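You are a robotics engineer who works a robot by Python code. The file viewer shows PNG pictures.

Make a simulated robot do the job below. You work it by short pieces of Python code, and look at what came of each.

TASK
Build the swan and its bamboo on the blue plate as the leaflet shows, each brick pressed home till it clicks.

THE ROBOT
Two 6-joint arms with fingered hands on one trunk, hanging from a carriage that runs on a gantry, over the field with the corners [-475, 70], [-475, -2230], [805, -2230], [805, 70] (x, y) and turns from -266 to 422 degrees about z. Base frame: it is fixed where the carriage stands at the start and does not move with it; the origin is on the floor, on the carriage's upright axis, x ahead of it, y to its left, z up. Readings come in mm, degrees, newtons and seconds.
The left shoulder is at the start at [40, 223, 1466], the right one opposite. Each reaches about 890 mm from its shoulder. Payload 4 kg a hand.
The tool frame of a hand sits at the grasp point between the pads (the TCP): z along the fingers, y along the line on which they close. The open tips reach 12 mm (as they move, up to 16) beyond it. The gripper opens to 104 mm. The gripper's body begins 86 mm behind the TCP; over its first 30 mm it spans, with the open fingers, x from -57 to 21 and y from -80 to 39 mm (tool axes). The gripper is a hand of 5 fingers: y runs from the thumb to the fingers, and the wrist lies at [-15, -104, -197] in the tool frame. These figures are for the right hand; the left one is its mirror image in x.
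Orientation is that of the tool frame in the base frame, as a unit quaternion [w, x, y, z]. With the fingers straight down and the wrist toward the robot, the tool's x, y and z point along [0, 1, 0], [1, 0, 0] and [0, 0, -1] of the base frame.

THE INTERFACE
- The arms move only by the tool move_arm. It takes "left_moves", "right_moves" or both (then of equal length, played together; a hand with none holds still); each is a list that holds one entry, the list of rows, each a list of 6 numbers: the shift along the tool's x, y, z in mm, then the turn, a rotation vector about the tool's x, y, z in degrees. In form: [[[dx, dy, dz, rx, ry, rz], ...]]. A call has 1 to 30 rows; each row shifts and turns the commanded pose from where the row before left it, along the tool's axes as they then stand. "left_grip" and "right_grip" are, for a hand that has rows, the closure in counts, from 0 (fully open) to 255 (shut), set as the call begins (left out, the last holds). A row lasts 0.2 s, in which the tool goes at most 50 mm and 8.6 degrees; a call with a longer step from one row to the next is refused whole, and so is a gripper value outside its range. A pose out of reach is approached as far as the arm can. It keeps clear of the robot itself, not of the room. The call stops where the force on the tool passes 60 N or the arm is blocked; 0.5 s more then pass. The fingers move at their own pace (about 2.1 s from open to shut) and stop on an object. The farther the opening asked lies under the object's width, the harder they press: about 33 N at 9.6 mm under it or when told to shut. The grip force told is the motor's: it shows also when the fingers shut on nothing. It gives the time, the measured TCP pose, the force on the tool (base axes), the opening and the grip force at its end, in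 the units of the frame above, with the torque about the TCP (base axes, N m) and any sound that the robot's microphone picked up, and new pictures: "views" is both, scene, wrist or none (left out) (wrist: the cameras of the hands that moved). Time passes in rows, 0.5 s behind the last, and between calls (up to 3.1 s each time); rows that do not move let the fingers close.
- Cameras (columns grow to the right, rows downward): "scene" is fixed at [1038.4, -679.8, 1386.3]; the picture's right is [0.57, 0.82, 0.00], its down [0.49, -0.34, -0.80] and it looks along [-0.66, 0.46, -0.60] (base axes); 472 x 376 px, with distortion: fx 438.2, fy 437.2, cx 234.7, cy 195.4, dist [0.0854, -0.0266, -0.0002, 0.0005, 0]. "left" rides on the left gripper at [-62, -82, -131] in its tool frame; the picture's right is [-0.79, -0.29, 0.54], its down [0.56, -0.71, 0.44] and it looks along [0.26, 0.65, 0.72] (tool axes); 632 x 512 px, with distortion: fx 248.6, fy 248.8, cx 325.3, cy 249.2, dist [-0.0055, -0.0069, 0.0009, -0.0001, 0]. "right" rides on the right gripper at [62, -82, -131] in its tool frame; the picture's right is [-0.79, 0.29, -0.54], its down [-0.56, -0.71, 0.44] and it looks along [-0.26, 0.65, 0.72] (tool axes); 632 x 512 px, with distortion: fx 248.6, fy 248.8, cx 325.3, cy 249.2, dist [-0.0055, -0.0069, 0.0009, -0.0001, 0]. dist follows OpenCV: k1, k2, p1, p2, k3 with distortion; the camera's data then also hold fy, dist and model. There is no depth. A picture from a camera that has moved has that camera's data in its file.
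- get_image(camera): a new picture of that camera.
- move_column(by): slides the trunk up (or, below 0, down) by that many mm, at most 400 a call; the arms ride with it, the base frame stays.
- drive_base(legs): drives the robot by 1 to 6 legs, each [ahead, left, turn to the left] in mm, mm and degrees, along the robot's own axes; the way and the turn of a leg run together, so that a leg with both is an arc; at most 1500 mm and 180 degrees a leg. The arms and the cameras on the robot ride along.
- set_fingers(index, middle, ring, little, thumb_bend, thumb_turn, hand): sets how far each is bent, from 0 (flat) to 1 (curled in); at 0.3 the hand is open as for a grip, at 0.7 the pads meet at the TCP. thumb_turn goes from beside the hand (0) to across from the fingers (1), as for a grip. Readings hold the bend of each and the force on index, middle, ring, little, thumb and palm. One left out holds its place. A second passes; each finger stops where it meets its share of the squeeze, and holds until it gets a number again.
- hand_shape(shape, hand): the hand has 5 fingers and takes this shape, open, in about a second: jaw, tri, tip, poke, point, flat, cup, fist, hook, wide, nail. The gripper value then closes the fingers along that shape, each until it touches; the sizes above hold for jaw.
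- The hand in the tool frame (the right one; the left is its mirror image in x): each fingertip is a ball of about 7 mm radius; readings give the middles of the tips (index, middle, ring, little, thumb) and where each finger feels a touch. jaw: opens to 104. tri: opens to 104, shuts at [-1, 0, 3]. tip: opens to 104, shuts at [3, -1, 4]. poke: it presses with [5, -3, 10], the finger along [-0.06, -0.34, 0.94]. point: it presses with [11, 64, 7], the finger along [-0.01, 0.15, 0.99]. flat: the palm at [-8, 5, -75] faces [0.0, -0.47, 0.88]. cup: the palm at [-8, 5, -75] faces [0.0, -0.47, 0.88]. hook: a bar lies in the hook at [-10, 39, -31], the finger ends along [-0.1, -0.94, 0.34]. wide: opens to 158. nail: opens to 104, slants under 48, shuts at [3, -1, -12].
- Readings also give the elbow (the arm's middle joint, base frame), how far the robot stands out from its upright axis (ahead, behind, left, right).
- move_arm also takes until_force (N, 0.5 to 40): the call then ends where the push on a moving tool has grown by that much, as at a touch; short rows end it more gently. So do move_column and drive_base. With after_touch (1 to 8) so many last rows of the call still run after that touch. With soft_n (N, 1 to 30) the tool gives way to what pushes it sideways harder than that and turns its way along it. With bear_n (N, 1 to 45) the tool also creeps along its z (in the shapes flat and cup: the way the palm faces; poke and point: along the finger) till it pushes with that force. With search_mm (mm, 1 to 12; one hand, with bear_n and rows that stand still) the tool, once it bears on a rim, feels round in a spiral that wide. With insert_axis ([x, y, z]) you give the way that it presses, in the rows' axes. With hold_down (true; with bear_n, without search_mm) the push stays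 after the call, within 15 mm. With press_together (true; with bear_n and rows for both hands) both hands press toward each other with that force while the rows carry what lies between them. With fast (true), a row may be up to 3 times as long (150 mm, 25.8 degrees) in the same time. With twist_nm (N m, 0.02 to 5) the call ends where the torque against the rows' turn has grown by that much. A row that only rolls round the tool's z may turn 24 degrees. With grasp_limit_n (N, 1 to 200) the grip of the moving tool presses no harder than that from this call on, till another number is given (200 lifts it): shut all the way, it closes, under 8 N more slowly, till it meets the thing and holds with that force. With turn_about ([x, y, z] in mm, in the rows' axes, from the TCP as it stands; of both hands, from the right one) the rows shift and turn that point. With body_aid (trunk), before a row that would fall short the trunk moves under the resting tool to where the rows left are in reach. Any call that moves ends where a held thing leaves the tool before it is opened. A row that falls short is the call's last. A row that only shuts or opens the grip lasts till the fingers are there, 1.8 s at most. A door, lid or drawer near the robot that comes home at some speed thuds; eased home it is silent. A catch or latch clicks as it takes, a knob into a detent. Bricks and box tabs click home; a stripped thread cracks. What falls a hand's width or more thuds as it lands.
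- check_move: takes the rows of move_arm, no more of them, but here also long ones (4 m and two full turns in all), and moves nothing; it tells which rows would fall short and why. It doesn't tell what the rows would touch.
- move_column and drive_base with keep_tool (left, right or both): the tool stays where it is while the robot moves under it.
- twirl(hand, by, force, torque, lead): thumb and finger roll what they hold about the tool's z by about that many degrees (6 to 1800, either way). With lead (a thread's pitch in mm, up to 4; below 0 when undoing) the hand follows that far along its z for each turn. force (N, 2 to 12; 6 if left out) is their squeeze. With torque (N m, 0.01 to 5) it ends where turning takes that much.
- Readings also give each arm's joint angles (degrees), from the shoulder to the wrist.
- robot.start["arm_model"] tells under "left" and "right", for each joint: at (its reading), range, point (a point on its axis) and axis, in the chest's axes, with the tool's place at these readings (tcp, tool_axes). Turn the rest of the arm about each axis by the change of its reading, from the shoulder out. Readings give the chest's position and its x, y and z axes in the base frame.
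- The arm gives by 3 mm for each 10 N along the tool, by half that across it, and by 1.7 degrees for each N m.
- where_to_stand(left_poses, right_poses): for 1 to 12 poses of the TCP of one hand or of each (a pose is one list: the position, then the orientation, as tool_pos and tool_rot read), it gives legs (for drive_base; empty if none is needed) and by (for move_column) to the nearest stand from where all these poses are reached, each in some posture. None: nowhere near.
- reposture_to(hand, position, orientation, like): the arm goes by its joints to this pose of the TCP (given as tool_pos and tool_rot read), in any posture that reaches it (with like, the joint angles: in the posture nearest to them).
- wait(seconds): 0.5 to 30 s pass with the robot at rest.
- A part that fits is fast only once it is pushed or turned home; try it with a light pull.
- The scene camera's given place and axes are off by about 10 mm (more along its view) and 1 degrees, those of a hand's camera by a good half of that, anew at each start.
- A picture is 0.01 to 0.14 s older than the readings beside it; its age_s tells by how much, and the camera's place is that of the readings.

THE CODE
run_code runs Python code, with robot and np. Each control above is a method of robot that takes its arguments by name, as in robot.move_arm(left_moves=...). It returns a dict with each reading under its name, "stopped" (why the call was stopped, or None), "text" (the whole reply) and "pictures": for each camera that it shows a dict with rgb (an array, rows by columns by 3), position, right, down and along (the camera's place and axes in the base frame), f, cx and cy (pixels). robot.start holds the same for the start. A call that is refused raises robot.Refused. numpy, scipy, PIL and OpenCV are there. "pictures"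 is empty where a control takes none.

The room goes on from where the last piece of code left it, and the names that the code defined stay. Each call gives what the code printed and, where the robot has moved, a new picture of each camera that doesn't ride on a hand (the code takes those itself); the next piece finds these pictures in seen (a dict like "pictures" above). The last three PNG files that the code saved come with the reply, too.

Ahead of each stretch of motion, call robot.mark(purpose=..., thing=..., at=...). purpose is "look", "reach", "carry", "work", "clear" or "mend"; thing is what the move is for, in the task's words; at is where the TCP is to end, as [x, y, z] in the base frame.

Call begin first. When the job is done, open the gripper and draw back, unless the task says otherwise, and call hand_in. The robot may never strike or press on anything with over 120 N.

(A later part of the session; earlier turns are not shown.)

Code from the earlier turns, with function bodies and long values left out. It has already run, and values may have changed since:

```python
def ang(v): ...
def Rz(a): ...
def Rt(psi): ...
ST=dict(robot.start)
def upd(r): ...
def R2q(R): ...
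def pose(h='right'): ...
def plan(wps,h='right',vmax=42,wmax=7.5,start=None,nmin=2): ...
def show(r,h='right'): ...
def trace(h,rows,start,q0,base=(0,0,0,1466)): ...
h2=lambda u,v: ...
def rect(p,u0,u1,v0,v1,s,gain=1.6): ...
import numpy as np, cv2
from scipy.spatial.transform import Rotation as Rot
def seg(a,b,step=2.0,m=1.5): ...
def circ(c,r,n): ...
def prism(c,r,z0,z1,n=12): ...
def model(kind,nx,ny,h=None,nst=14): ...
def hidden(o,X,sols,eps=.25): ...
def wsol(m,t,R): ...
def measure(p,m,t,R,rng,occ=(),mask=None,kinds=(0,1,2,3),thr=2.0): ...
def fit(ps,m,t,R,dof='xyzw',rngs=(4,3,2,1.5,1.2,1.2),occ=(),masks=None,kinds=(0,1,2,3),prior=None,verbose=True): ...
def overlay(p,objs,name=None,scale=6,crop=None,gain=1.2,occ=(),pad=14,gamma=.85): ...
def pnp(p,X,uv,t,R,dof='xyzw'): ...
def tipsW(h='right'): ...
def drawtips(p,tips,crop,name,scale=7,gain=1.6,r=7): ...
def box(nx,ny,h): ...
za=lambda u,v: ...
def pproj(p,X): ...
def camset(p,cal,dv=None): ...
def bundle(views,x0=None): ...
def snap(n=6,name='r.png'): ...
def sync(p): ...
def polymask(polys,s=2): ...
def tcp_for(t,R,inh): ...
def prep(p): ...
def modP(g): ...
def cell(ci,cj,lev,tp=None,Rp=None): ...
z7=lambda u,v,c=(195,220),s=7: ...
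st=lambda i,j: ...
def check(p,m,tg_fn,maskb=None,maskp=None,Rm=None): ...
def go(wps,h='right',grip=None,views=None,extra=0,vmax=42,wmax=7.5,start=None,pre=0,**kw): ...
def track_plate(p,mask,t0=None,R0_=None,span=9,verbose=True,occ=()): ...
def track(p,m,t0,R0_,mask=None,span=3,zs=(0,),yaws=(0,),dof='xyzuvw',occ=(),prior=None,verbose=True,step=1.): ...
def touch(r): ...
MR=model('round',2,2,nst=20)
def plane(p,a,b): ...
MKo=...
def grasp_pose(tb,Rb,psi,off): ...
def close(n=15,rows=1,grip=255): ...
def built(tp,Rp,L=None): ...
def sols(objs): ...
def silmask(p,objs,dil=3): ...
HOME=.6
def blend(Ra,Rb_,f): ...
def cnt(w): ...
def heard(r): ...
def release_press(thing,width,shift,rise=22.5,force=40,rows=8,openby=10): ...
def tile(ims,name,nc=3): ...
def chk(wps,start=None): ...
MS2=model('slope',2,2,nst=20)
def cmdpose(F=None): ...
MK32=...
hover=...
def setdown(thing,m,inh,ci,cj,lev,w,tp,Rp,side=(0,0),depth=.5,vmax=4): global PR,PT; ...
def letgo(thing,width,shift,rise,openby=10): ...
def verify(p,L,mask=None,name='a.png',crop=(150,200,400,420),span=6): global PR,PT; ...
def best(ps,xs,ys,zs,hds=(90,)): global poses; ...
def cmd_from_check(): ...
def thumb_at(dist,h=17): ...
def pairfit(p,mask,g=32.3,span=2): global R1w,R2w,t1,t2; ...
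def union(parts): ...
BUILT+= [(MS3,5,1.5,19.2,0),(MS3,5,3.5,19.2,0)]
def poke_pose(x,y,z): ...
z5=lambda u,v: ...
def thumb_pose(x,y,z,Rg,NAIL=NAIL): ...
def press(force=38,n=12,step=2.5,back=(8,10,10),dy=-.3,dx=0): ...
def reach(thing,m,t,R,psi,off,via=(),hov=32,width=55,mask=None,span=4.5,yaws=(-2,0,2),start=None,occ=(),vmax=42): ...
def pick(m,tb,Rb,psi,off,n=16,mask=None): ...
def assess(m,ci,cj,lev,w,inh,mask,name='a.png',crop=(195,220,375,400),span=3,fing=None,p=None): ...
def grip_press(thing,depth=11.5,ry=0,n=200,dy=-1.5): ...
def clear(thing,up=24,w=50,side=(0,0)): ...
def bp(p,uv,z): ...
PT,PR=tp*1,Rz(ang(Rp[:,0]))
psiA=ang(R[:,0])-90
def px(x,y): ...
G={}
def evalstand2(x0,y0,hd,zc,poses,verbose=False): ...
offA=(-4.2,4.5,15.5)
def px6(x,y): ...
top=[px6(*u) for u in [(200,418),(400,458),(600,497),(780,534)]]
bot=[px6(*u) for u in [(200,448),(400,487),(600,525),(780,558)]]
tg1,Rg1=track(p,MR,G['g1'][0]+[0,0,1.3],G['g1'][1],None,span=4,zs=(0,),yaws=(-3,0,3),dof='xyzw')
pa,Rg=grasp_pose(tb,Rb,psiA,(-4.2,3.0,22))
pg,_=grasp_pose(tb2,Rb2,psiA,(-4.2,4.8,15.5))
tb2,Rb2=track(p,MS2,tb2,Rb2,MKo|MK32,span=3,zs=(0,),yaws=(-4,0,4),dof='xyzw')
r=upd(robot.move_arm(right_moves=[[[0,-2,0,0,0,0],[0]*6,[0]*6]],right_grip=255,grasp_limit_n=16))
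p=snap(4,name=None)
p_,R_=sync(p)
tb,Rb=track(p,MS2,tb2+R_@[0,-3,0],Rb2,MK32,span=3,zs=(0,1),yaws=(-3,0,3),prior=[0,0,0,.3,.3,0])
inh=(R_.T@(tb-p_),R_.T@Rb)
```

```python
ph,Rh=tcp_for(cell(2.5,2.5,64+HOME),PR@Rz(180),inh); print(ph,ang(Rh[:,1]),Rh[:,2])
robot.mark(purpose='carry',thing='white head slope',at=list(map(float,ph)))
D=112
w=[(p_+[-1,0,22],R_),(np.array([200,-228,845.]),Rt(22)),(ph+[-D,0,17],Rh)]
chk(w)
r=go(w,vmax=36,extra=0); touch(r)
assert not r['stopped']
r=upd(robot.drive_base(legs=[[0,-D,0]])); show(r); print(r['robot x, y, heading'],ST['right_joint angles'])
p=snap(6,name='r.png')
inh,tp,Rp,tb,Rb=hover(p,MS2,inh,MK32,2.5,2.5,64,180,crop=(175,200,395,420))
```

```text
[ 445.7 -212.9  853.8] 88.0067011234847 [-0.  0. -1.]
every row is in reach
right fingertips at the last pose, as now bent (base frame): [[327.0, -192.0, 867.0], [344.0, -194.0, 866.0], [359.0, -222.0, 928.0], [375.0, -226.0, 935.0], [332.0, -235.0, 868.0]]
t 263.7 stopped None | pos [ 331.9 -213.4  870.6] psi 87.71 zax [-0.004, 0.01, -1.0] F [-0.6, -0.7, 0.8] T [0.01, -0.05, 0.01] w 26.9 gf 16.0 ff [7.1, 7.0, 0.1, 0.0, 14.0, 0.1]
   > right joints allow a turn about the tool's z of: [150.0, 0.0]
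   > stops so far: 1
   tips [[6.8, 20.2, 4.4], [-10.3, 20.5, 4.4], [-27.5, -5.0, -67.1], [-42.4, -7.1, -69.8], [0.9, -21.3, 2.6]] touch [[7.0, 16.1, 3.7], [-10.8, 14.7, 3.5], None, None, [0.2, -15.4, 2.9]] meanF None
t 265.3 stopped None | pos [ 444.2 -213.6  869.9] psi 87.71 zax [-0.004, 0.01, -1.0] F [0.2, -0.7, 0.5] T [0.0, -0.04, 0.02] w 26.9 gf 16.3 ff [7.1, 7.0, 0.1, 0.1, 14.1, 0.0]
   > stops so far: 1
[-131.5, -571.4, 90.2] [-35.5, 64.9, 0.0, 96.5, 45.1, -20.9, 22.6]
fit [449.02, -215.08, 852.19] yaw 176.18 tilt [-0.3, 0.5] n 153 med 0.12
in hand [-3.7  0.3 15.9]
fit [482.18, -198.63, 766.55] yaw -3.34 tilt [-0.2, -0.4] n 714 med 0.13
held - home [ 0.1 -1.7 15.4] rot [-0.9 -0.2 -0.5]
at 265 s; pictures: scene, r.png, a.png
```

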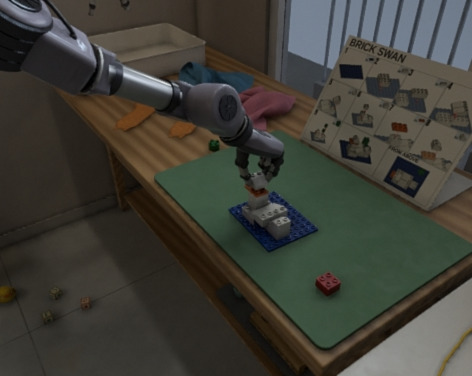

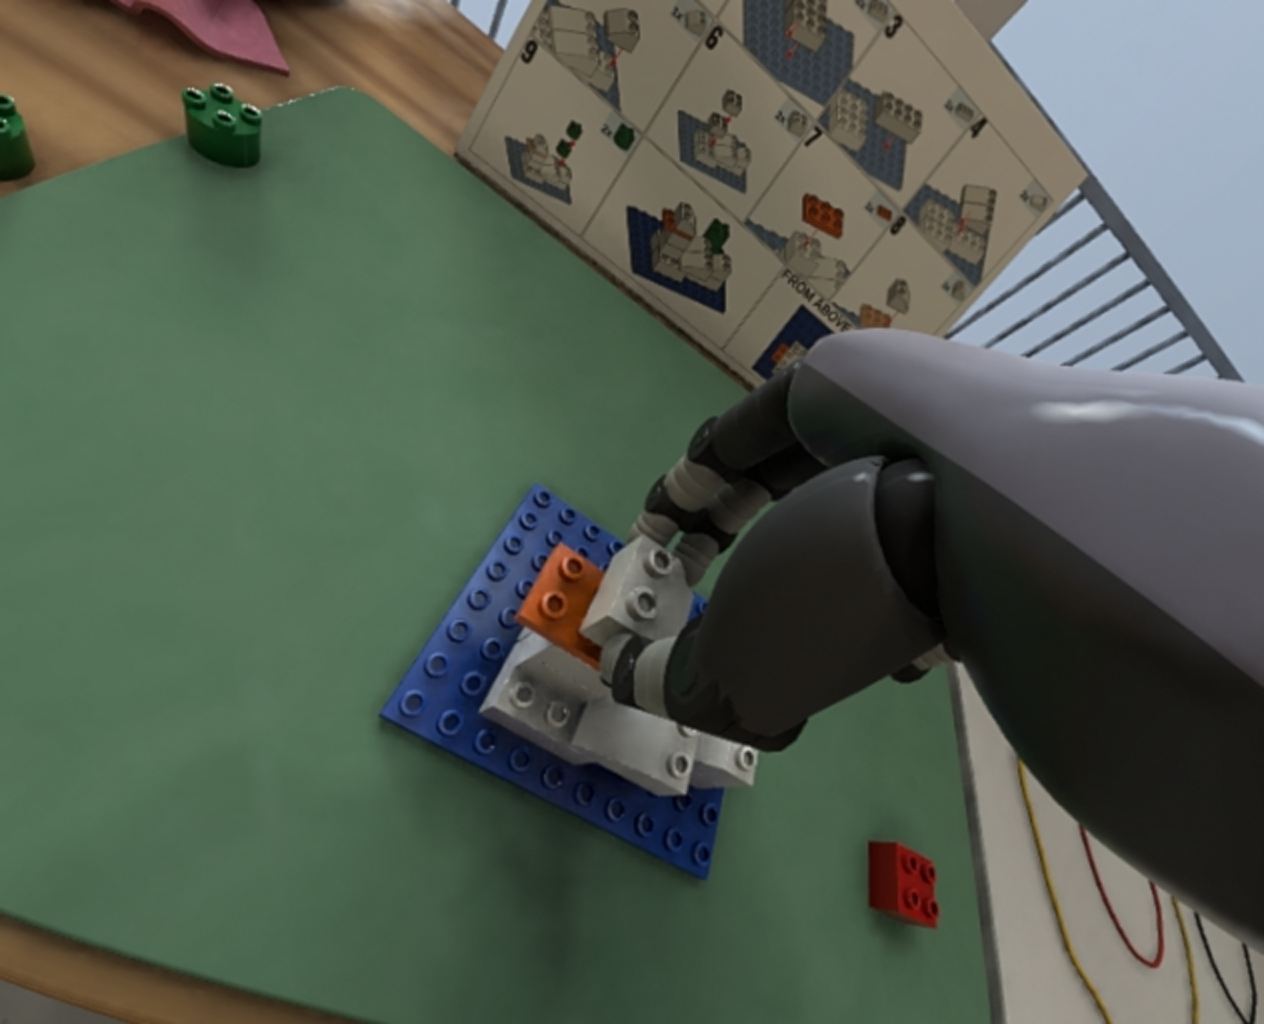

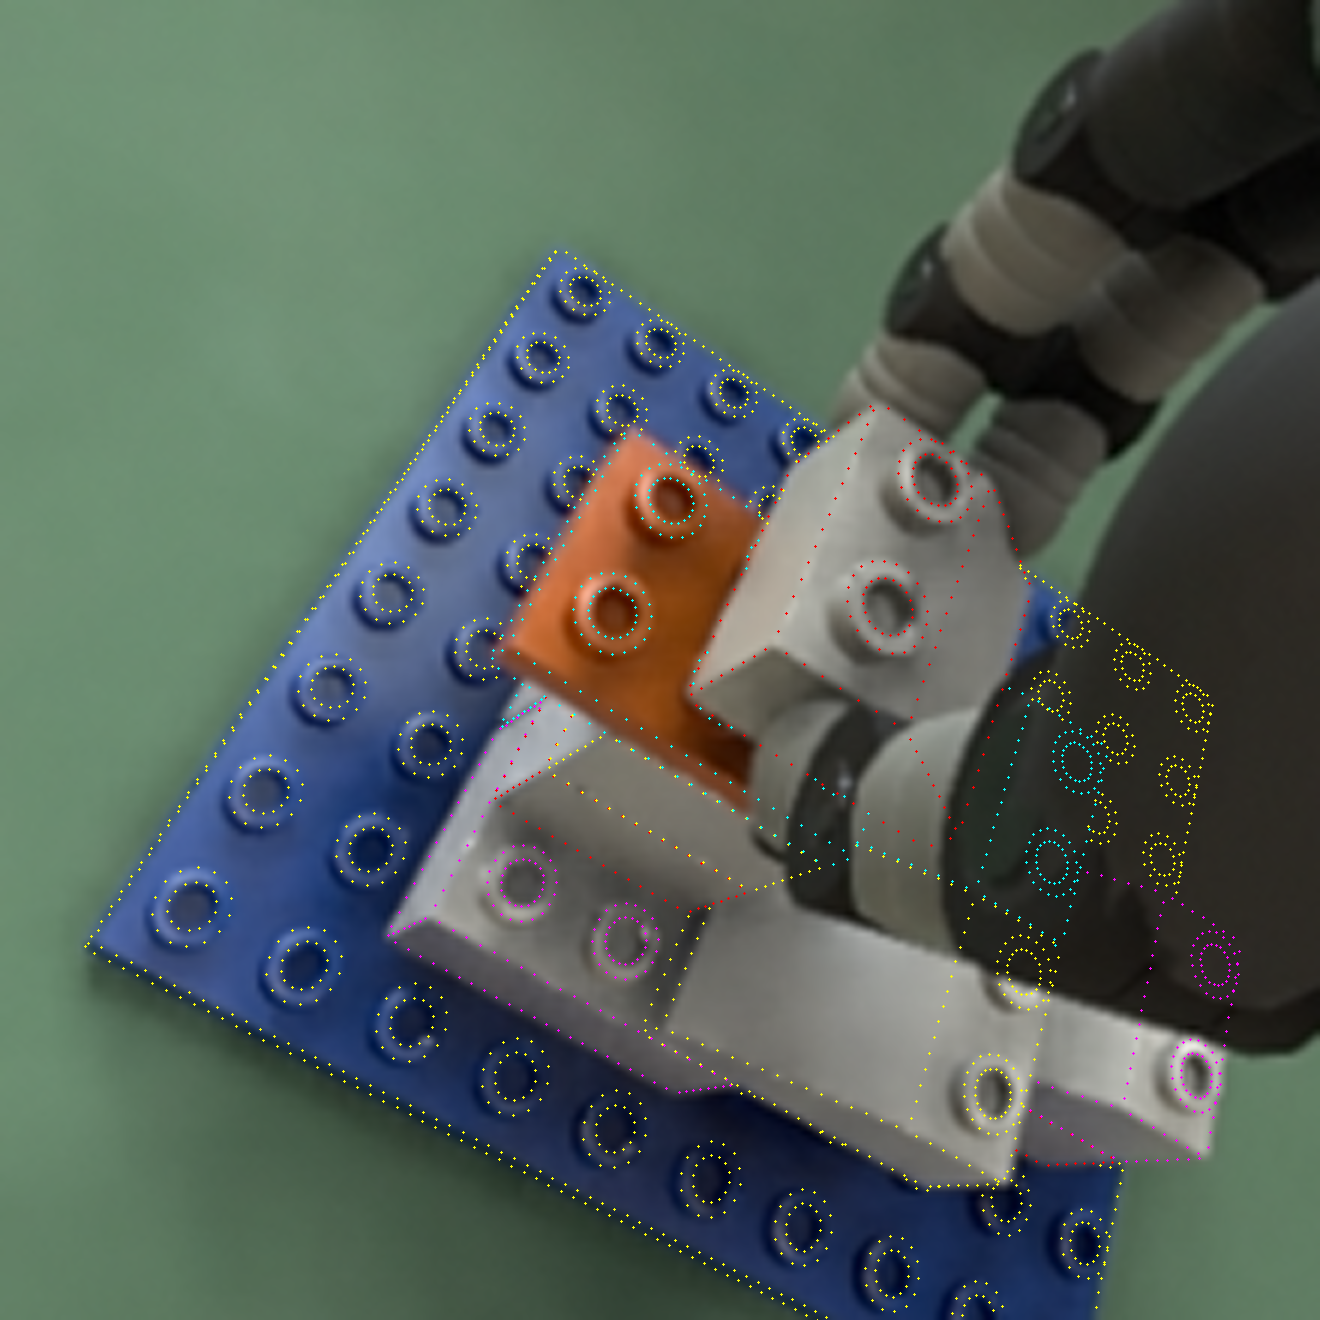

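```python
r=setdown('white head slope',MS2,inh,2.5,2.5,64,180,tp,Rp,depth=-.3)
p,tp,Rp,tb,Rb,d,e=assess(MS2,2.5,2.5,64,180,inh,MK32)
```

```text
t 266.6 stopped None | pos [ 445.8 -210.8  857.1] psi 88.27 zax [-0.014, 0.016, -1.0] F [-2.0, -2.5, 7.1] T [-0.06, 0.0, 0.04] w 27.3 gf 15.8 ff [7.0, 7.3, 0.0, 0.0, 16.4, 0.1]
   > right joints allow a turn about the tool's z of: [160.0, 0.0]
   > stops so far: 1
   tips [[6.8, 20.2, 4.4], [-10.2, 19.7, 3.1], [-27.5, -5.0, -67.1], [-42.4, -7.1, -69.8], [0.9, -21.1, 2.8]] touch [[7.1, 14.9, 3.7], [-10.6, 14.8, 3.2], None, None, [0.0, -17.1, 2.4]] meanF None
fit [448.06, -210.8, 839.54] yaw 176.31 tilt [-0.3, -0.0] n 159 med 0.13
fit [480.76, -196.37, 766.15] yaw -3.34 tilt [-0.1, -0.5] n 705 med 0.13
brick - home [0.3 0.3 3.1] rot [-0.4 -0.2 -0.4] in hand [-3.5 -0.  15.3]
at 267 s; pictures: scene, a.png
```

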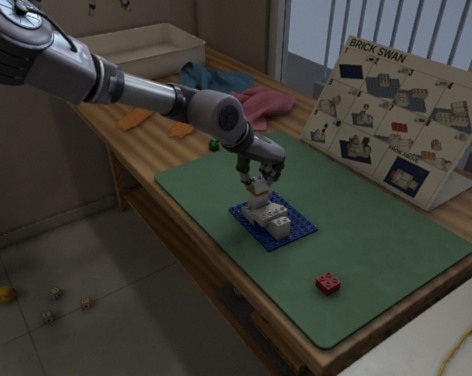

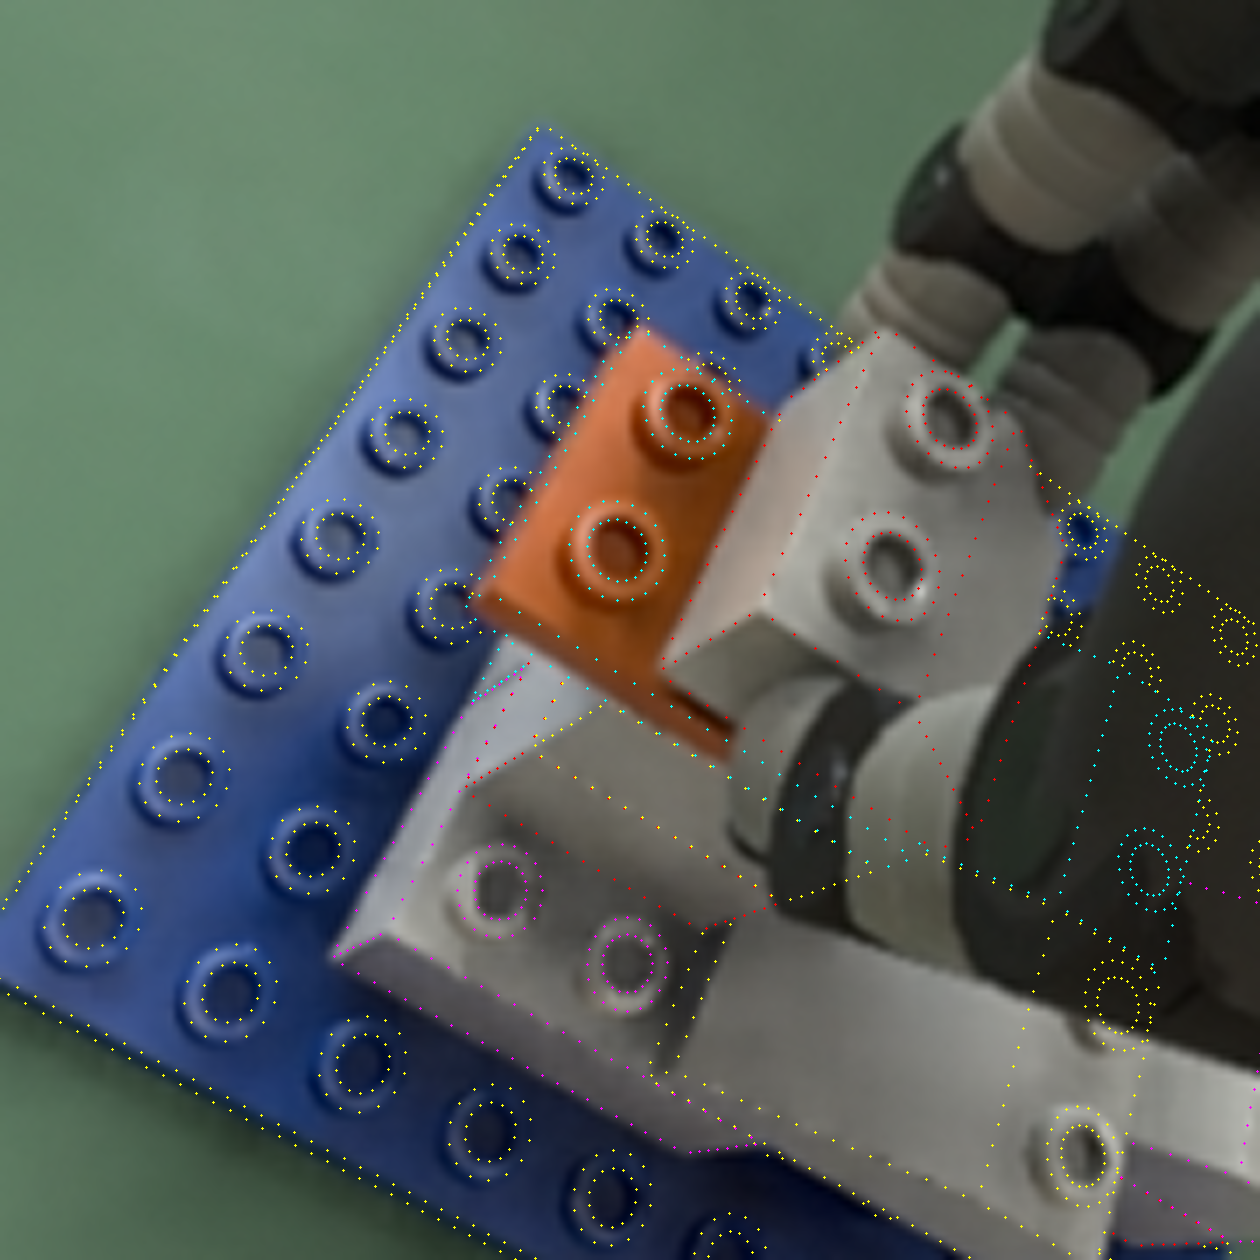

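```python
def grip_press2(thing,depth=12,dx=0,dy=-1.5,n=200):
    p_,R_=pose(); robot.mark(purpose='work',thing=thing,at=list(map(float,p_-[0,0,3])))
    r=upd(robot.move_arm(right_moves=[[[0]*6]+[[dx/5,dy/5,depth/5,0,0,0]]*5+[[0]*6]*2+[[-dx/3,-dy/3,-(depth-1.5)/2,0,0,0]]*2],right_grip=255,grasp_limit_n=n)); show(r); touch(r); return r
PT,PR=tp*1,Rz(ang(Rp[:,0]))
r=grip_press2('white head slope',depth=12,dx=1.5,dy=-2.5)
p,tp,Rp,tb,Rb,d,e=assess(MS2,2.5,2.5,64,180,inh,MK32)
```

```text
t 269.0 stopped None | pos [ 443.2 -212.2  854.8] psi 88.16 zax [-0.014, 0.016, -1.0] F [-0.3, 0.6, 2.2] T [0.0, 0.04, 0.01] w 22.8 gf 32.8 ff [15.7, 16.0, 0.0, 0.1, 31.1, 0.1]
   > right joints allow a turn about the tool's z of: [170.0, 0.0]
   > heard: click
   > stops so far: 1
   tips [[7.1, 19.5, 2.9], [-10.2, 19.7, 3.1], [-27.5, -5.0, -67.1], [-42.4, -7.1, -69.8], [0.0, -20.9, 3.2]] touch [[6.9, 14.9, 2.9], [-10.9, 14.6, 3.1], None, None, [0.0, -16.8, 3.4]] meanF None
fit [448.38, -210.79, 838.82] yaw 176.37 tilt [-0.5, -0.1] n 157 med 0.12
fit [481.17, -196.67, 768.43] yaw -3.50 tilt [-0.1, -0.3] n 691 med 0.15
brick - home [0.2 0.3 0. ] rot [-0.2 -0.5 -0.1] in hand [-3.8  0.2 15.1]
at 269 s; pictures: scene, a.png
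```

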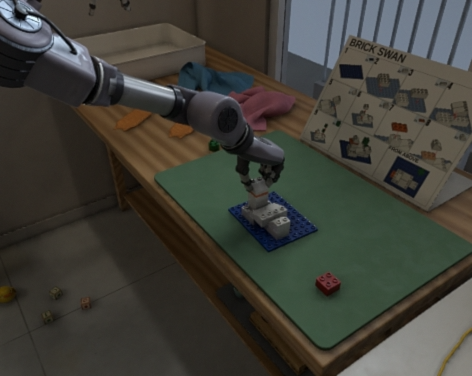

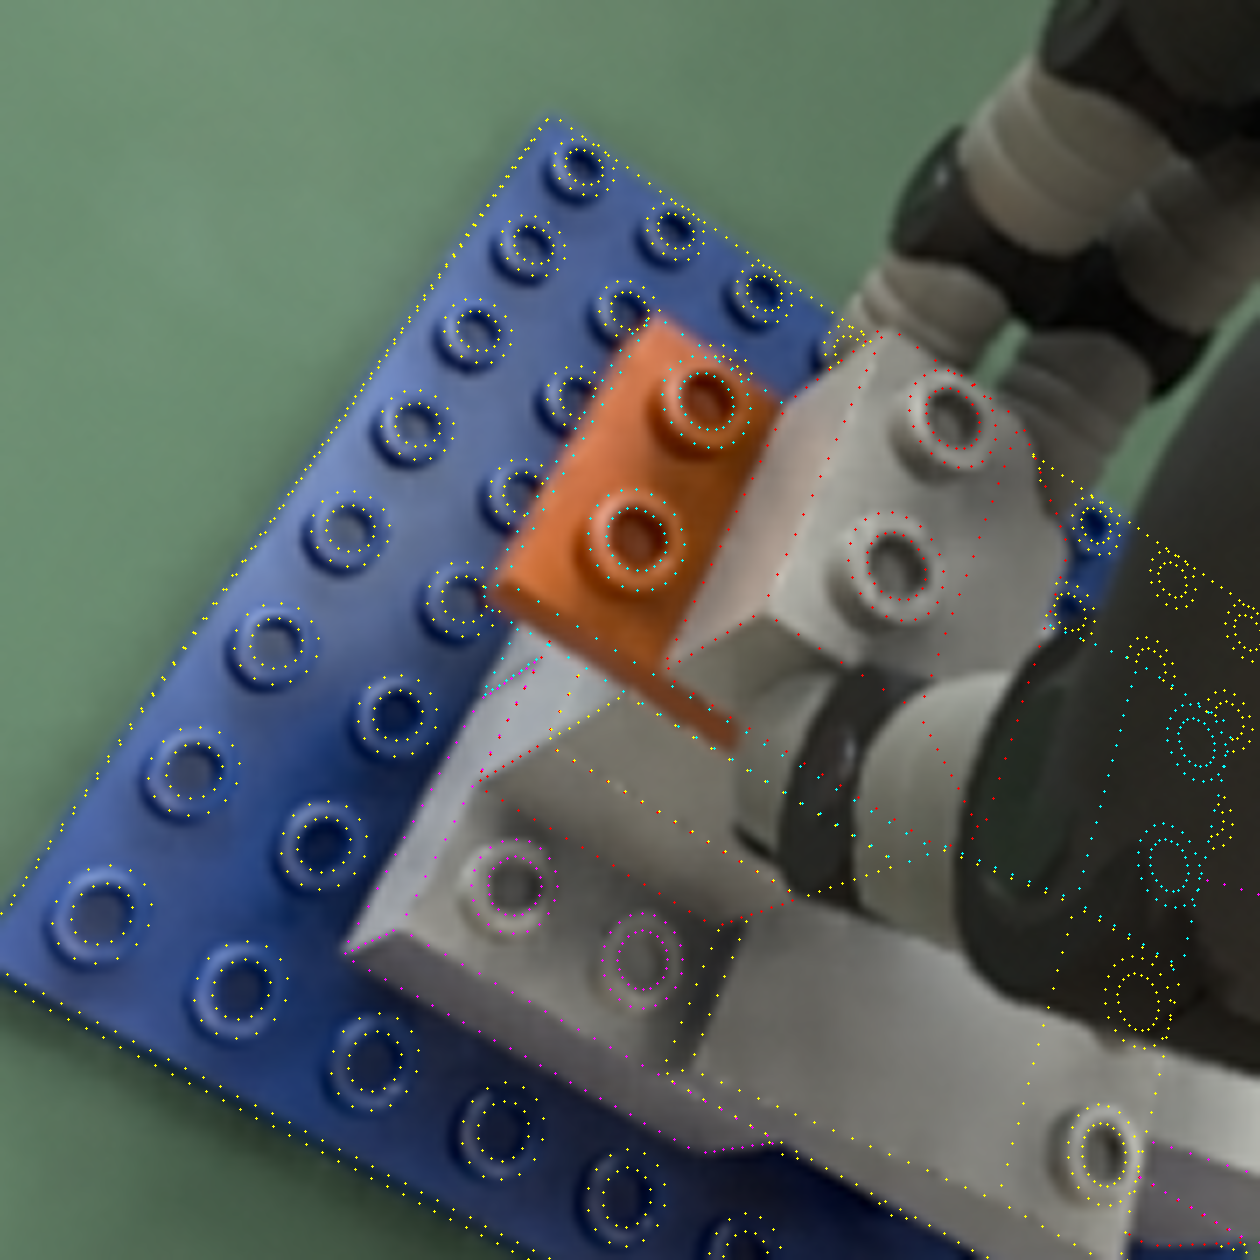

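```python
BUILT.append((MS2,2.5,2.5,64,180)); PT,PR=tp*1,Rz(ang(Rp[:,0])); PT[2]=767.6
G['g1']=(tg1,Rg1)
gp=cell(7.5,6.5,0); print(gp)
offG=(-1.5,-.8,20.2)
for psi1 in (57,63):
    pg,Rg=grasp_pose(*G['g1'],psi1,offG)
    print(psi1,evalstand2(-131.5,-571.4,90.2,1367,[(*pg,psi1),(*(pg+[0,0,34]),psi1),(*(gp+[0,0,12]),psi1-45),(*(gp+[0,0,50]),psi1-45),(*(gp+[34,8,25]),psi1-45)],True))
    chk([(p_+[0,0,26],R_),(np.array([300,-170,865.]),Rt(75)),(pg+[0,0,34],Rg),(pg,Rg),(pg+[30,0,40],Rg),(np.array([400,-130,835.]),Rt(25)),(gp+[0,0,36],Rt(psi1-45)),(gp+[0,0,10],Rt(psi1-45))])
```

```text
[ 532.  -151.7  773.5]
[ 132. -125.  778.   57.] [ -4.3  -8.6   0.   85.5 -33.9 -52.1  44.3] 0.0 2
[ 132. -125.  812.   57.] [ -4.7  -9.7   0.   92.7 -32.4 -57.6  39.8] 0.0 1
[ 532. -152.  786.   12.] [ 12.3  31.1   0.   49.9  -6.3 -52.9  77.3] 0.0 33
[ 532. -152.  824.   12.] [  8.3  34.3   0.   61.3  -2.1 -60.9  76.6] 0.0 44
[ 566. -144.  798.   12.] [ 18.4  33.2   0.   41.2  -4.3 -49.1  72.9] 0.0 24
57 1.271869341199398
right hand would fall short: row 1, 2 (row 1: the arm would meet the robot's body; short by 46.0 mm and 17.0 degrees; another posture of the arm reaches the last pose; with body_aid the robot looks for a place from which the rows are in reach)
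right fingertips at the last pose, as now bent (base frame): [[548.0, -142.0, 781.0], [552.0, -158.0, 781.0], [532.0, -180.0, 849.0], [533.0, -196.0, 853.0], [511.0, -157.0, 780.0]]
[ 131. -125.  778.   63.] [ -5.   -7.6   0.   87.2 -28.8 -50.5  36.5] 0.0 3
[ 131. -125.  812.   63.] [ -5.4  -8.6   0.   94.3 -27.4 -56.3  32.5] 0.0 2
[ 532. -152.  786.   18.] [ 10.2  32.    0.   52.   -3.9 -49.9  72. ] 0.0 35
[ 532. -152.  824.   18.] [  6.2  35.4   0.   63.2   0.3 -57.6  71.9] 0.0 46
[ 566. -144.  798.   18.] [ 16.   34.2   0.   43.9  -1.2 -46.4  67.2] 0.0 27
63 2.4482629204118402
right hand would fall short: row 1, 2 (row 1: the arm would meet the robot's body; short by 46.0 mm and 17.0 degrees; another posture of the arm reaches the last pose; with body_aid the robot looks for a place from which the rows are in reach)
right fingertips at the last pose, as now bent (base frame): [[547.0, -140.0, 781.0], [552.0, -156.0, 781.0], [534.0, -180.0, 849.0], [537.0, -196.0, 853.0], [511.0, -159.0, 780.0]]
at 269 s; pictures: scene
```

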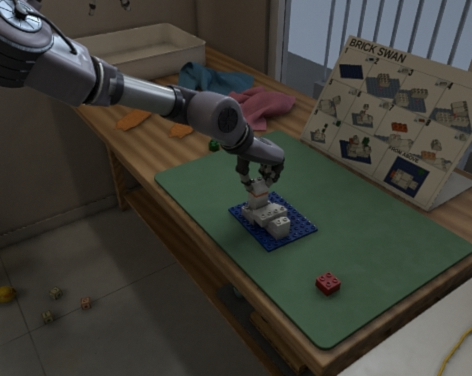

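```python
p_,R_=pose(); print(p_)
for psi1 in (58,):
    pg,Rg=grasp_pose(*G['g1'],psi1,offG)
    chk([(p_+[0,0,10],R_),(p_+[0,2,26],Rt(86)),(np.array([300,-165,868.]),Rt(72)),(pg+[0,0,34],Rg),(pg,Rg),(pg+[30,0,40],Rg),(np.array([400,-130,835.]),Rt(25)),(gp+[0,0,36],Rt(psi1-45)),(gp+[0,0,10],Rt(psi1-45))])
```

```text
[ 444.8 -211.1  854. ]
every row is in reach
right fingertips at the last pose, as now bent (base frame): [[548.0, -142.0, 781.0], [552.0, -158.0, 781.0], [532.0, -180.0, 850.0], [534.0, -196.0, 853.0], [511.0, -157.0, 781.0]]
at 269 s; pictures: scene
```

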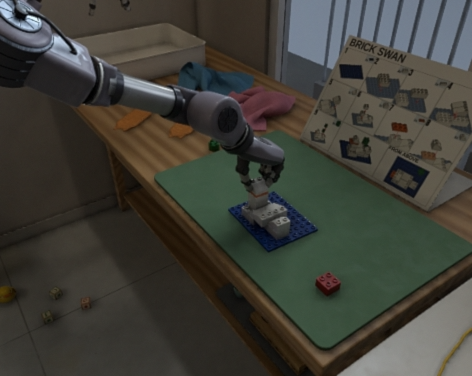

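```python
r=clear('white head slope',up=27,w=46)
psi1=58
p,tb,Rb=reach('first green bamboo brick',MR,*G['g1'],psi1,(-1.5,1,20.2),via=[(np.array([310,-168,872.]),Rt(73))],hov=30,width=43,mask=MKo|MK32,yaws=(-3,0,3))
```

```text
t 271.3 stopped None | pos [ 444.8 -212.1  880.6] psi 88.16 zax [-0.008, 0.022, -1.0] F [0.3, -0.1, 0.3] T [0.02, -0.02, 0.02] w 46.5 gf 0.1 ff [0.0, 0.1, 0.0, 0.1, 0.0, 0.1]
   > right joints allow a turn about the tool's z of: [140.0, 0.0]
   > stops so far: 1
t 273.9 stopped None | pos [ 128.5 -127.3  809.9] psi 57.95 zax [-0.0, -0.008, -1.0] F [0.3, -0.1, -0.3] T [0.03, 0.0, 0.0] w 42.9 gf 0.1 ff [0.0, 0.0, 0.0, 0.0, 0.0, 0.0]
   > right joints allow a turn about the tool's z of: [10.0, -170.0]
   > stops so far: 1
[-4.8, -9.9, 0.0, 92.6, -31.9, -57.5, 38.7]
fit [132.07, -124.36, 756.81] yaw 41.66 tilt [0.0, 0.0] n 156 med 0.14
in hand [-1.8  4.6 51.4]
at 274 s; pictures: scene, r.png, a.png
```

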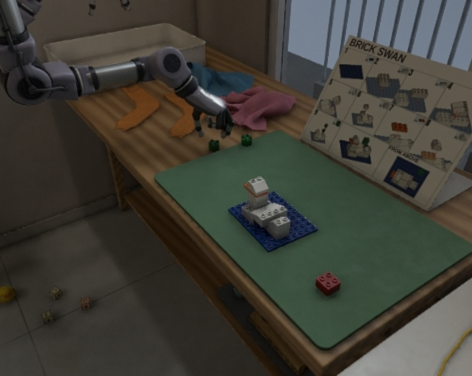

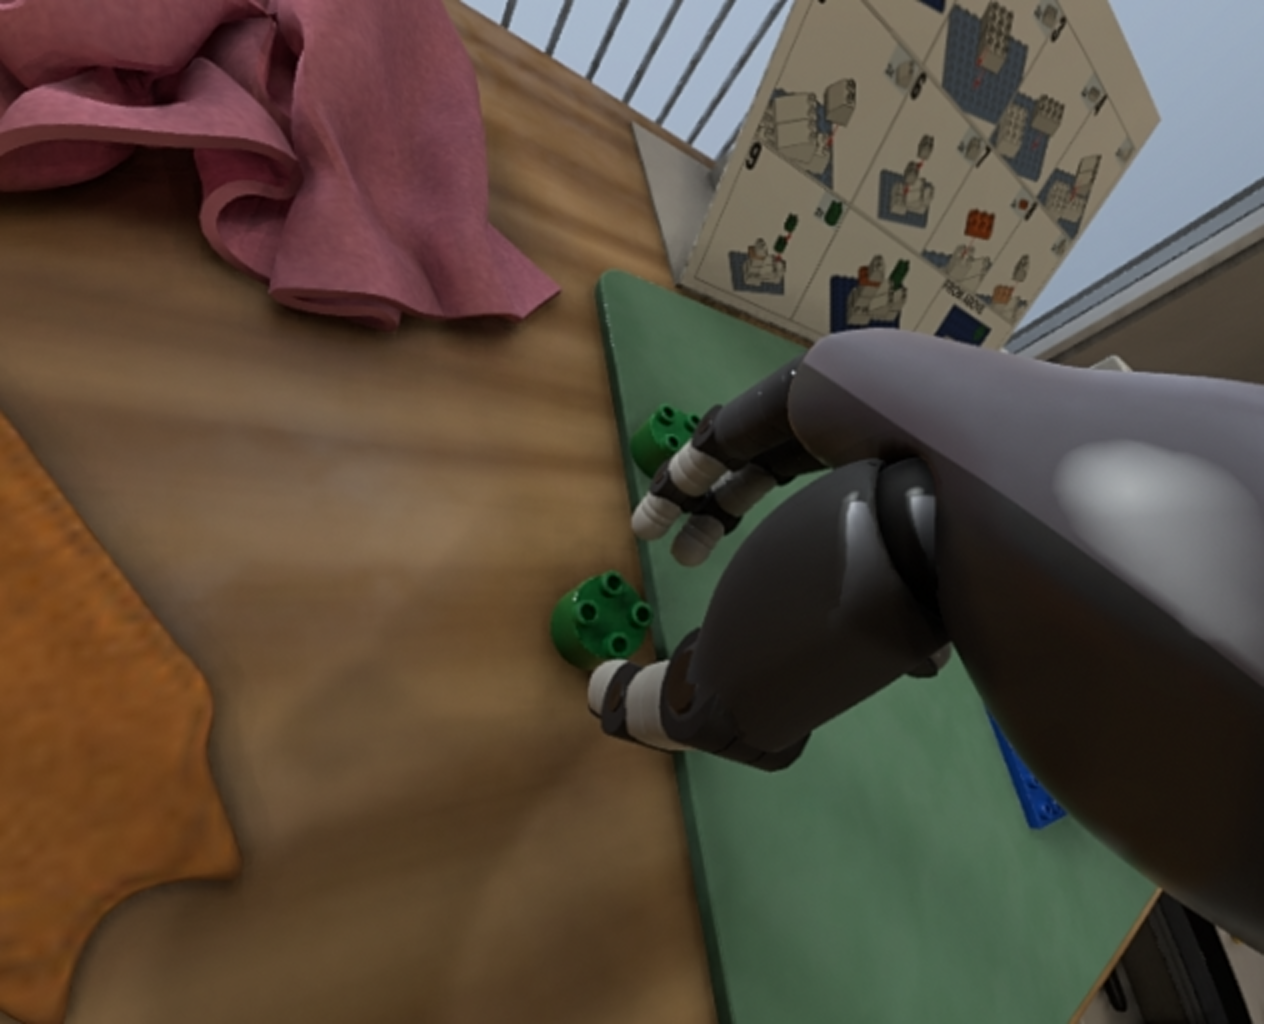

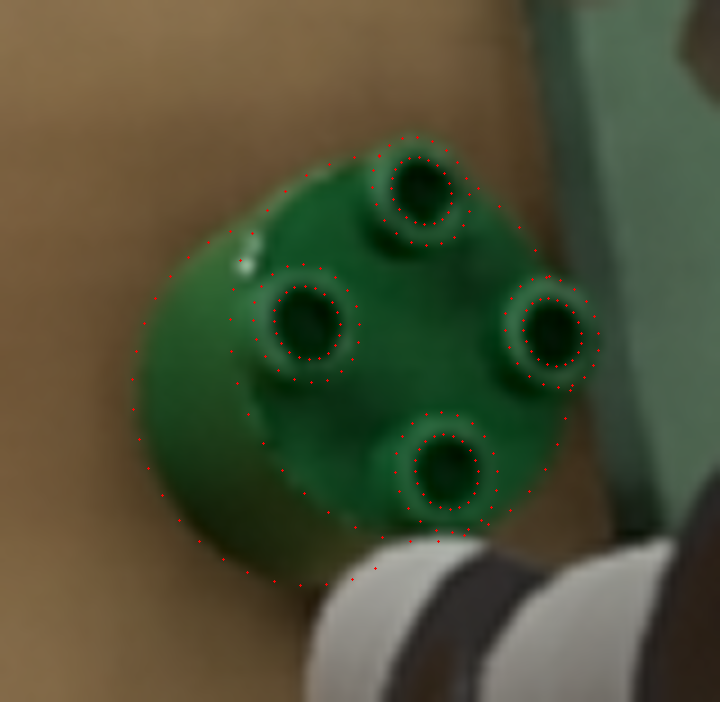

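```python
p_,R_,inh=pick(MR,tb,Rb,psi1,(-1.5,.8,19.8),n=16)
print(Rot.from_matrix(inh[1]@np.diag([1,-1,-1])).as_rotvec(degrees=True))
for w in (0,90,180,270):
    ph,Rh=tcp_for(cell(7.5,6.5,HOME),PR@Rz(w),inh); print(w,ph,ang(Rh[:,1]),Rh[:,2])
```

```text
t 275.0 stopped None | pos [ 132.3 -124.7  779.5] psi 57.95 zax [-0.005, 0.006, -1.0] F [0.0, 0.3, 0.7] T [0.02, -0.05, -0.01] w 42.9 gf 0.1 ff [0.1, 1.1, 0.0, 0.1, 0.0, 0.1]
   > right joints allow a turn about the tool's z of: [20.0, -200.0]
   > stops so far: 1
t 276.3 stopped None | pos [ 132.4 -125.2  779.1] psi 58.06 zax [-0.003, 0.005, -1.0] F [-0.7, 0.5, 0.6] T [0.0, -0.01, 0.05] w 28.6 gf 16.0 ff [1.8, 1.9, 0.0, 0.1, 3.7, 0.0]
   > right joints allow a turn about the tool's z of: [20.0, -200.0]
   > stops so far: 1
   tips [[7.6, 19.8, 2.5], [-10.0, 19.9, 4.5], [-25.4, -8.3, -55.6], [-41.8, -9.8, -62.1], [0.0, -20.8, 3.2]] touch [[4.9, 14.7, 3.4], [-7.9, 14.2, 4.4], None, None, [-0.5, -14.8, 3.1]] meanF [-0.04, 0.01, 0.3]
fit [134.62, -124.96, 756.75] yaw 41.41 tilt [0.2, -0.2] n 162 med 0.12
in hand [-1.2  1.8 20.2]
[ -0.1  -0.1 106.6]
0 [ 530.  -150.9  794.3] 13.081077440377419 [-0.  0. -1.]
90 [ 531.3 -153.7  794.3] 103.08107744037741 [-0. -0. -1.]
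180 [ 534.  -152.4  794.3] -166.91892255962262 [ 0. -0. -1.]
270 [ 532.8 -149.7  794.3] -76.9189225596226 [ 0.  0. -1.]
at 276 s; pictures: scene, b.png
```

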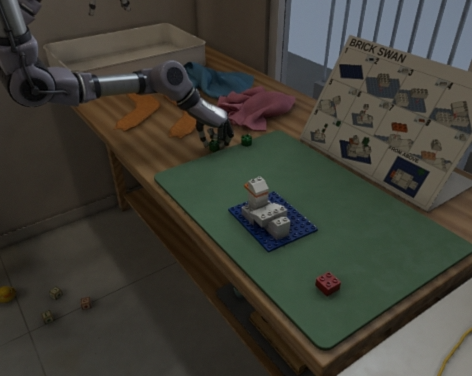

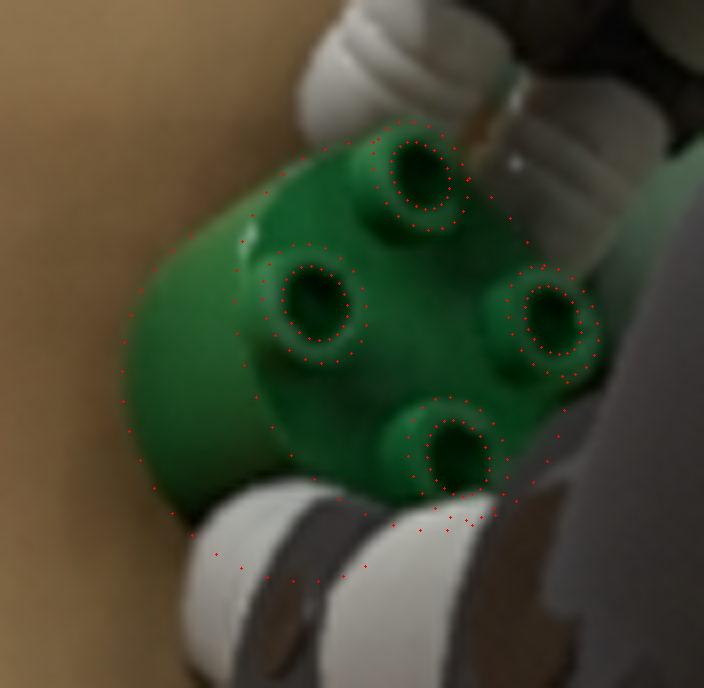

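```python
ph,Rh=tcp_for(cell(7.5,6.5,HOME),PR,inh)
robot.mark(purpose='carry',thing='first green bamboo brick',at=list(map(float,ph)))
r=go([(p_+[1,0,24],R_),(np.array([215,-128,832.]),Rt(48)),(np.array([470,-130,838.]),Rt(16)),(ph+[-3,2,24],Rh),(ph+[0,0,14],Rh)],vmax=40,extra=2); touch(r)
p=snap(6,name='r.png')
inh,tp,Rp,tb,Rb=hover(p,MR,inh,MK32,7.5,6.5,0,0,crop=(195,200,415,420))
```

```text
t 279.4 stopped None | pos [ 528.9 -148.7  810.9] psi 13.4 zax [0.002, -0.001, -1.0] F [0.2, 0.2, -0.4] T [0.01, 0.0, -0.03] w 26.5 gf 16.2 ff [6.7, 7.1, 0.0, 0.1, 13.3, 0.0]
   > right joints allow a turn about the tool's z of: [40.0, -90.0]
   > stops so far: 1
   tips [[7.6, 19.8, 2.5], [-10.1, 19.8, 2.9], [-27.2, -4.5, -65.8], [-42.8, -8.5, -69.6], [0.7, -19.4, 1.9]] touch [[5.5, 16.3, 2.7], [-7.9, 14.7, 2.8], None, None, [0.0, -14.5, 3.3]] meanF [0.33, 0.46, -0.09]
fit [532.43, -151.01, 788.6] yaw -3.33 tilt [0.7, 0.2] n 163 med 0.12
in hand [-1.2  2.1 20.2]
fit [481.3, -200.07, 766.36] yaw -3.29 tilt [-0.1, -0.0] n 485 med 0.13
held - home [ 0.3  3.9 15.6] rot [-0.3  0.8 -0. ]
at 279 s; pictures: scene, r.png, a.png
```

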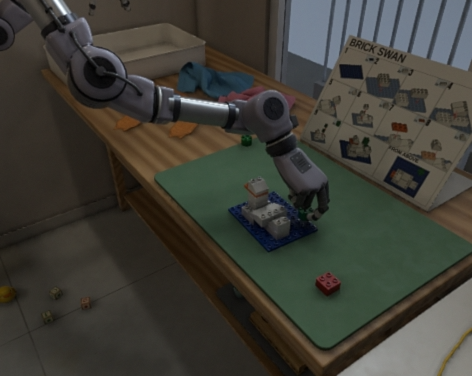

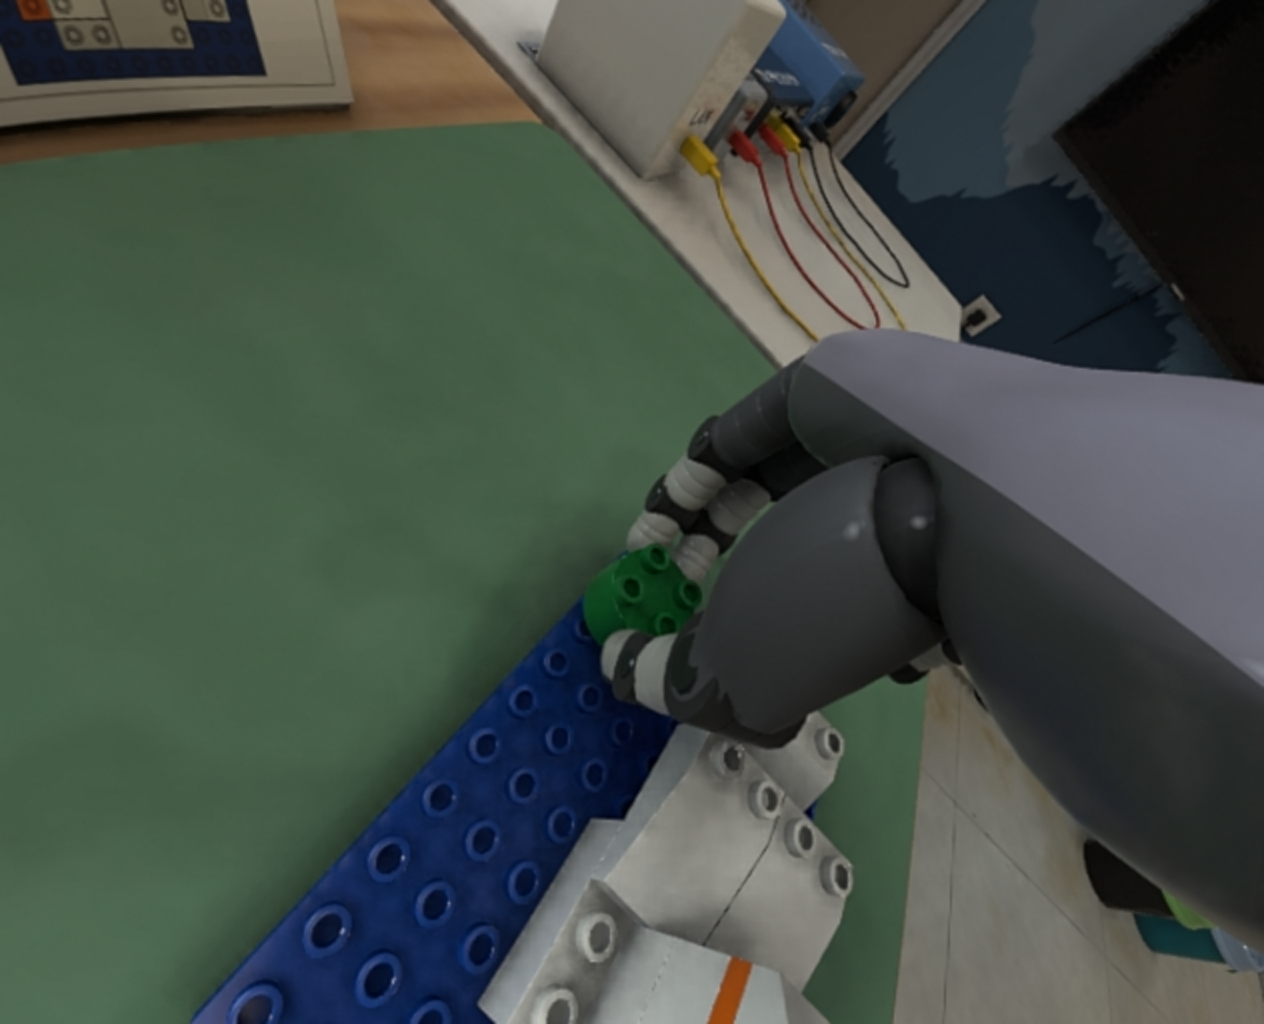

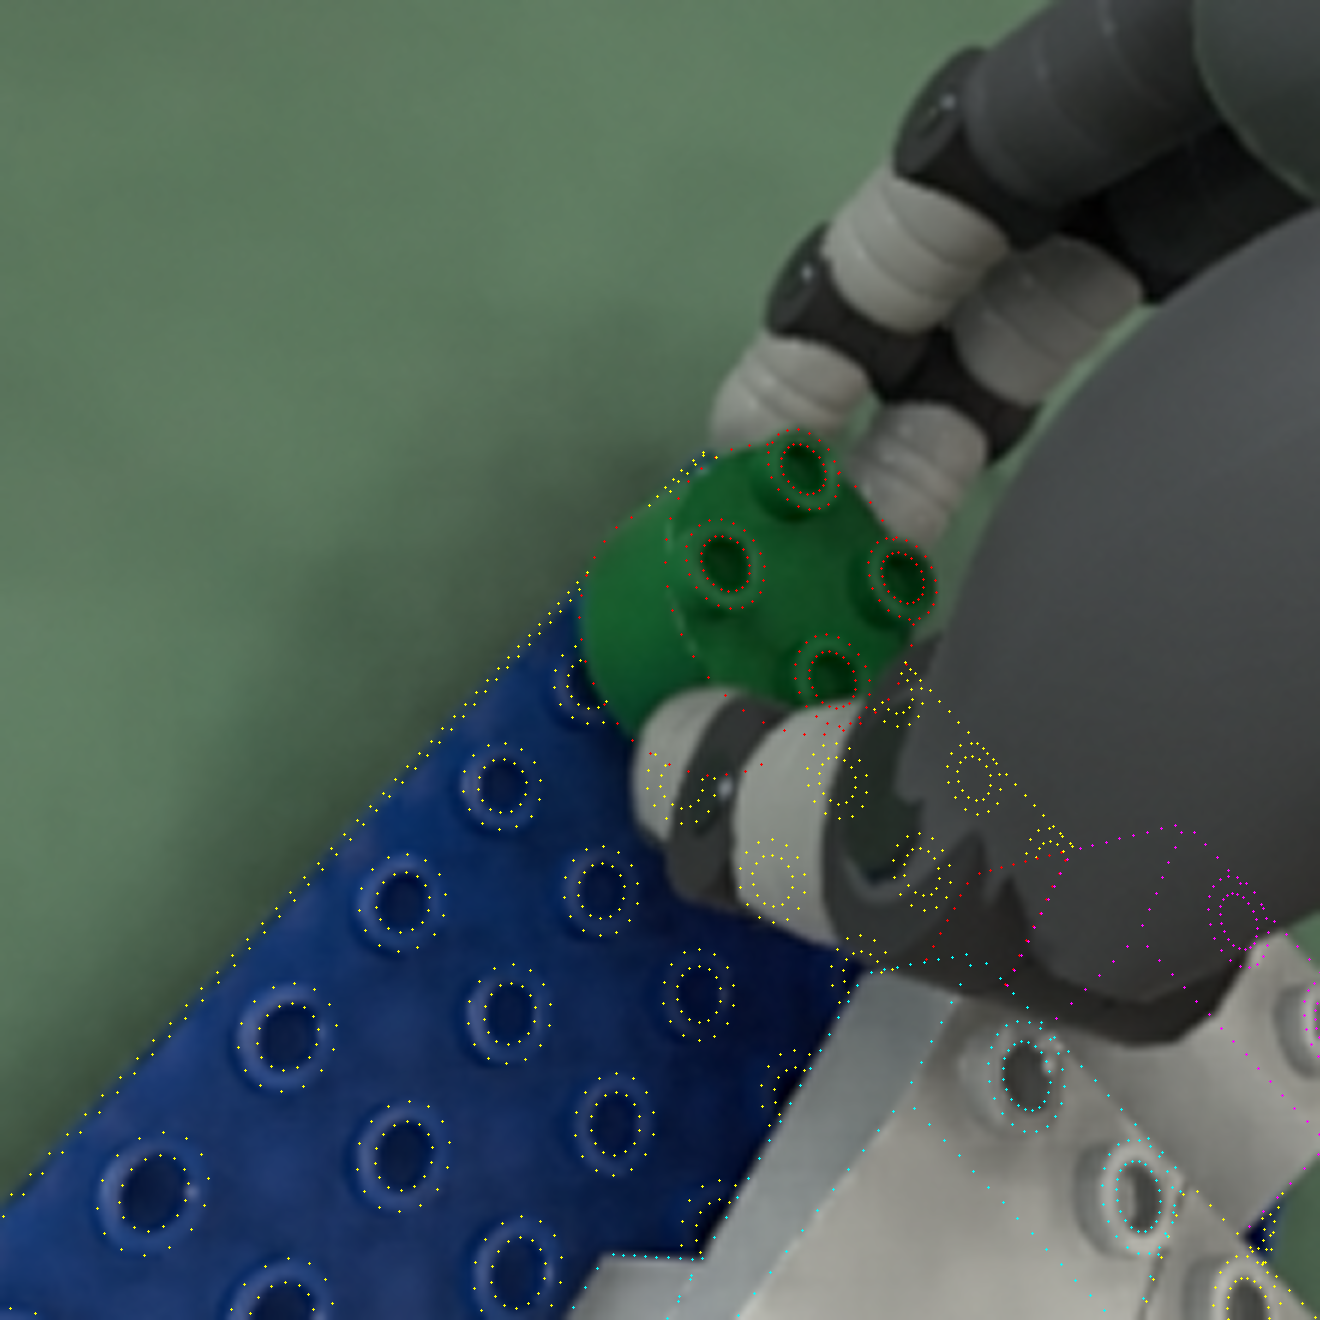

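```python
r=setdown('first green bamboo brick',MR,inh,7.5,6.5,0,0,tp,Rp,depth=-.3)
p,tp,Rp,tb,Rb,d,e=assess(MR,7.5,6.5,0,0,inh,MK32)
```

```text
t 280.8 stopped None | pos [ 529.3 -152.1  797.3] psi 13.07 zax [0.017, 0.005, -1.0] F [-0.4, -2.0, 5.7] T [-0.06, -0.03, 0.0] w 26.4 gf 16.2 ff [6.9, 7.9, 0.0, 0.1, 15.3, 0.0]
   > right joints allow a turn about the tool's z of: [40.0, -90.0]
   > stops so far: 1
   tips [[5.9, 18.4, 3.6], [-10.1, 19.8, 2.9], [-27.2, -4.5, -65.8], [-42.8, -8.5, -69.6], [0.7, -19.4, 1.9]] touch [[5.0, 14.6, 2.7], [-8.0, 14.5, 3.4], None, None, [-0.5, -15.6, 3.0]] meanF None
fit [532.0, -153.15, 777.28] yaw -2.92 tilt [-0.2, 0.5] n 169 med 0.11
fit [481.26, -198.53, 767.93] yaw -2.75 tilt [0.0, -0.3] n 469 med 0.13
brick - home [ 0.5 -0.2  2.6] rot [-0.8 -0.3 -0.2] in hand [-1.5  1.7 19.4]
at 281 s; pictures: scene, a.png
```

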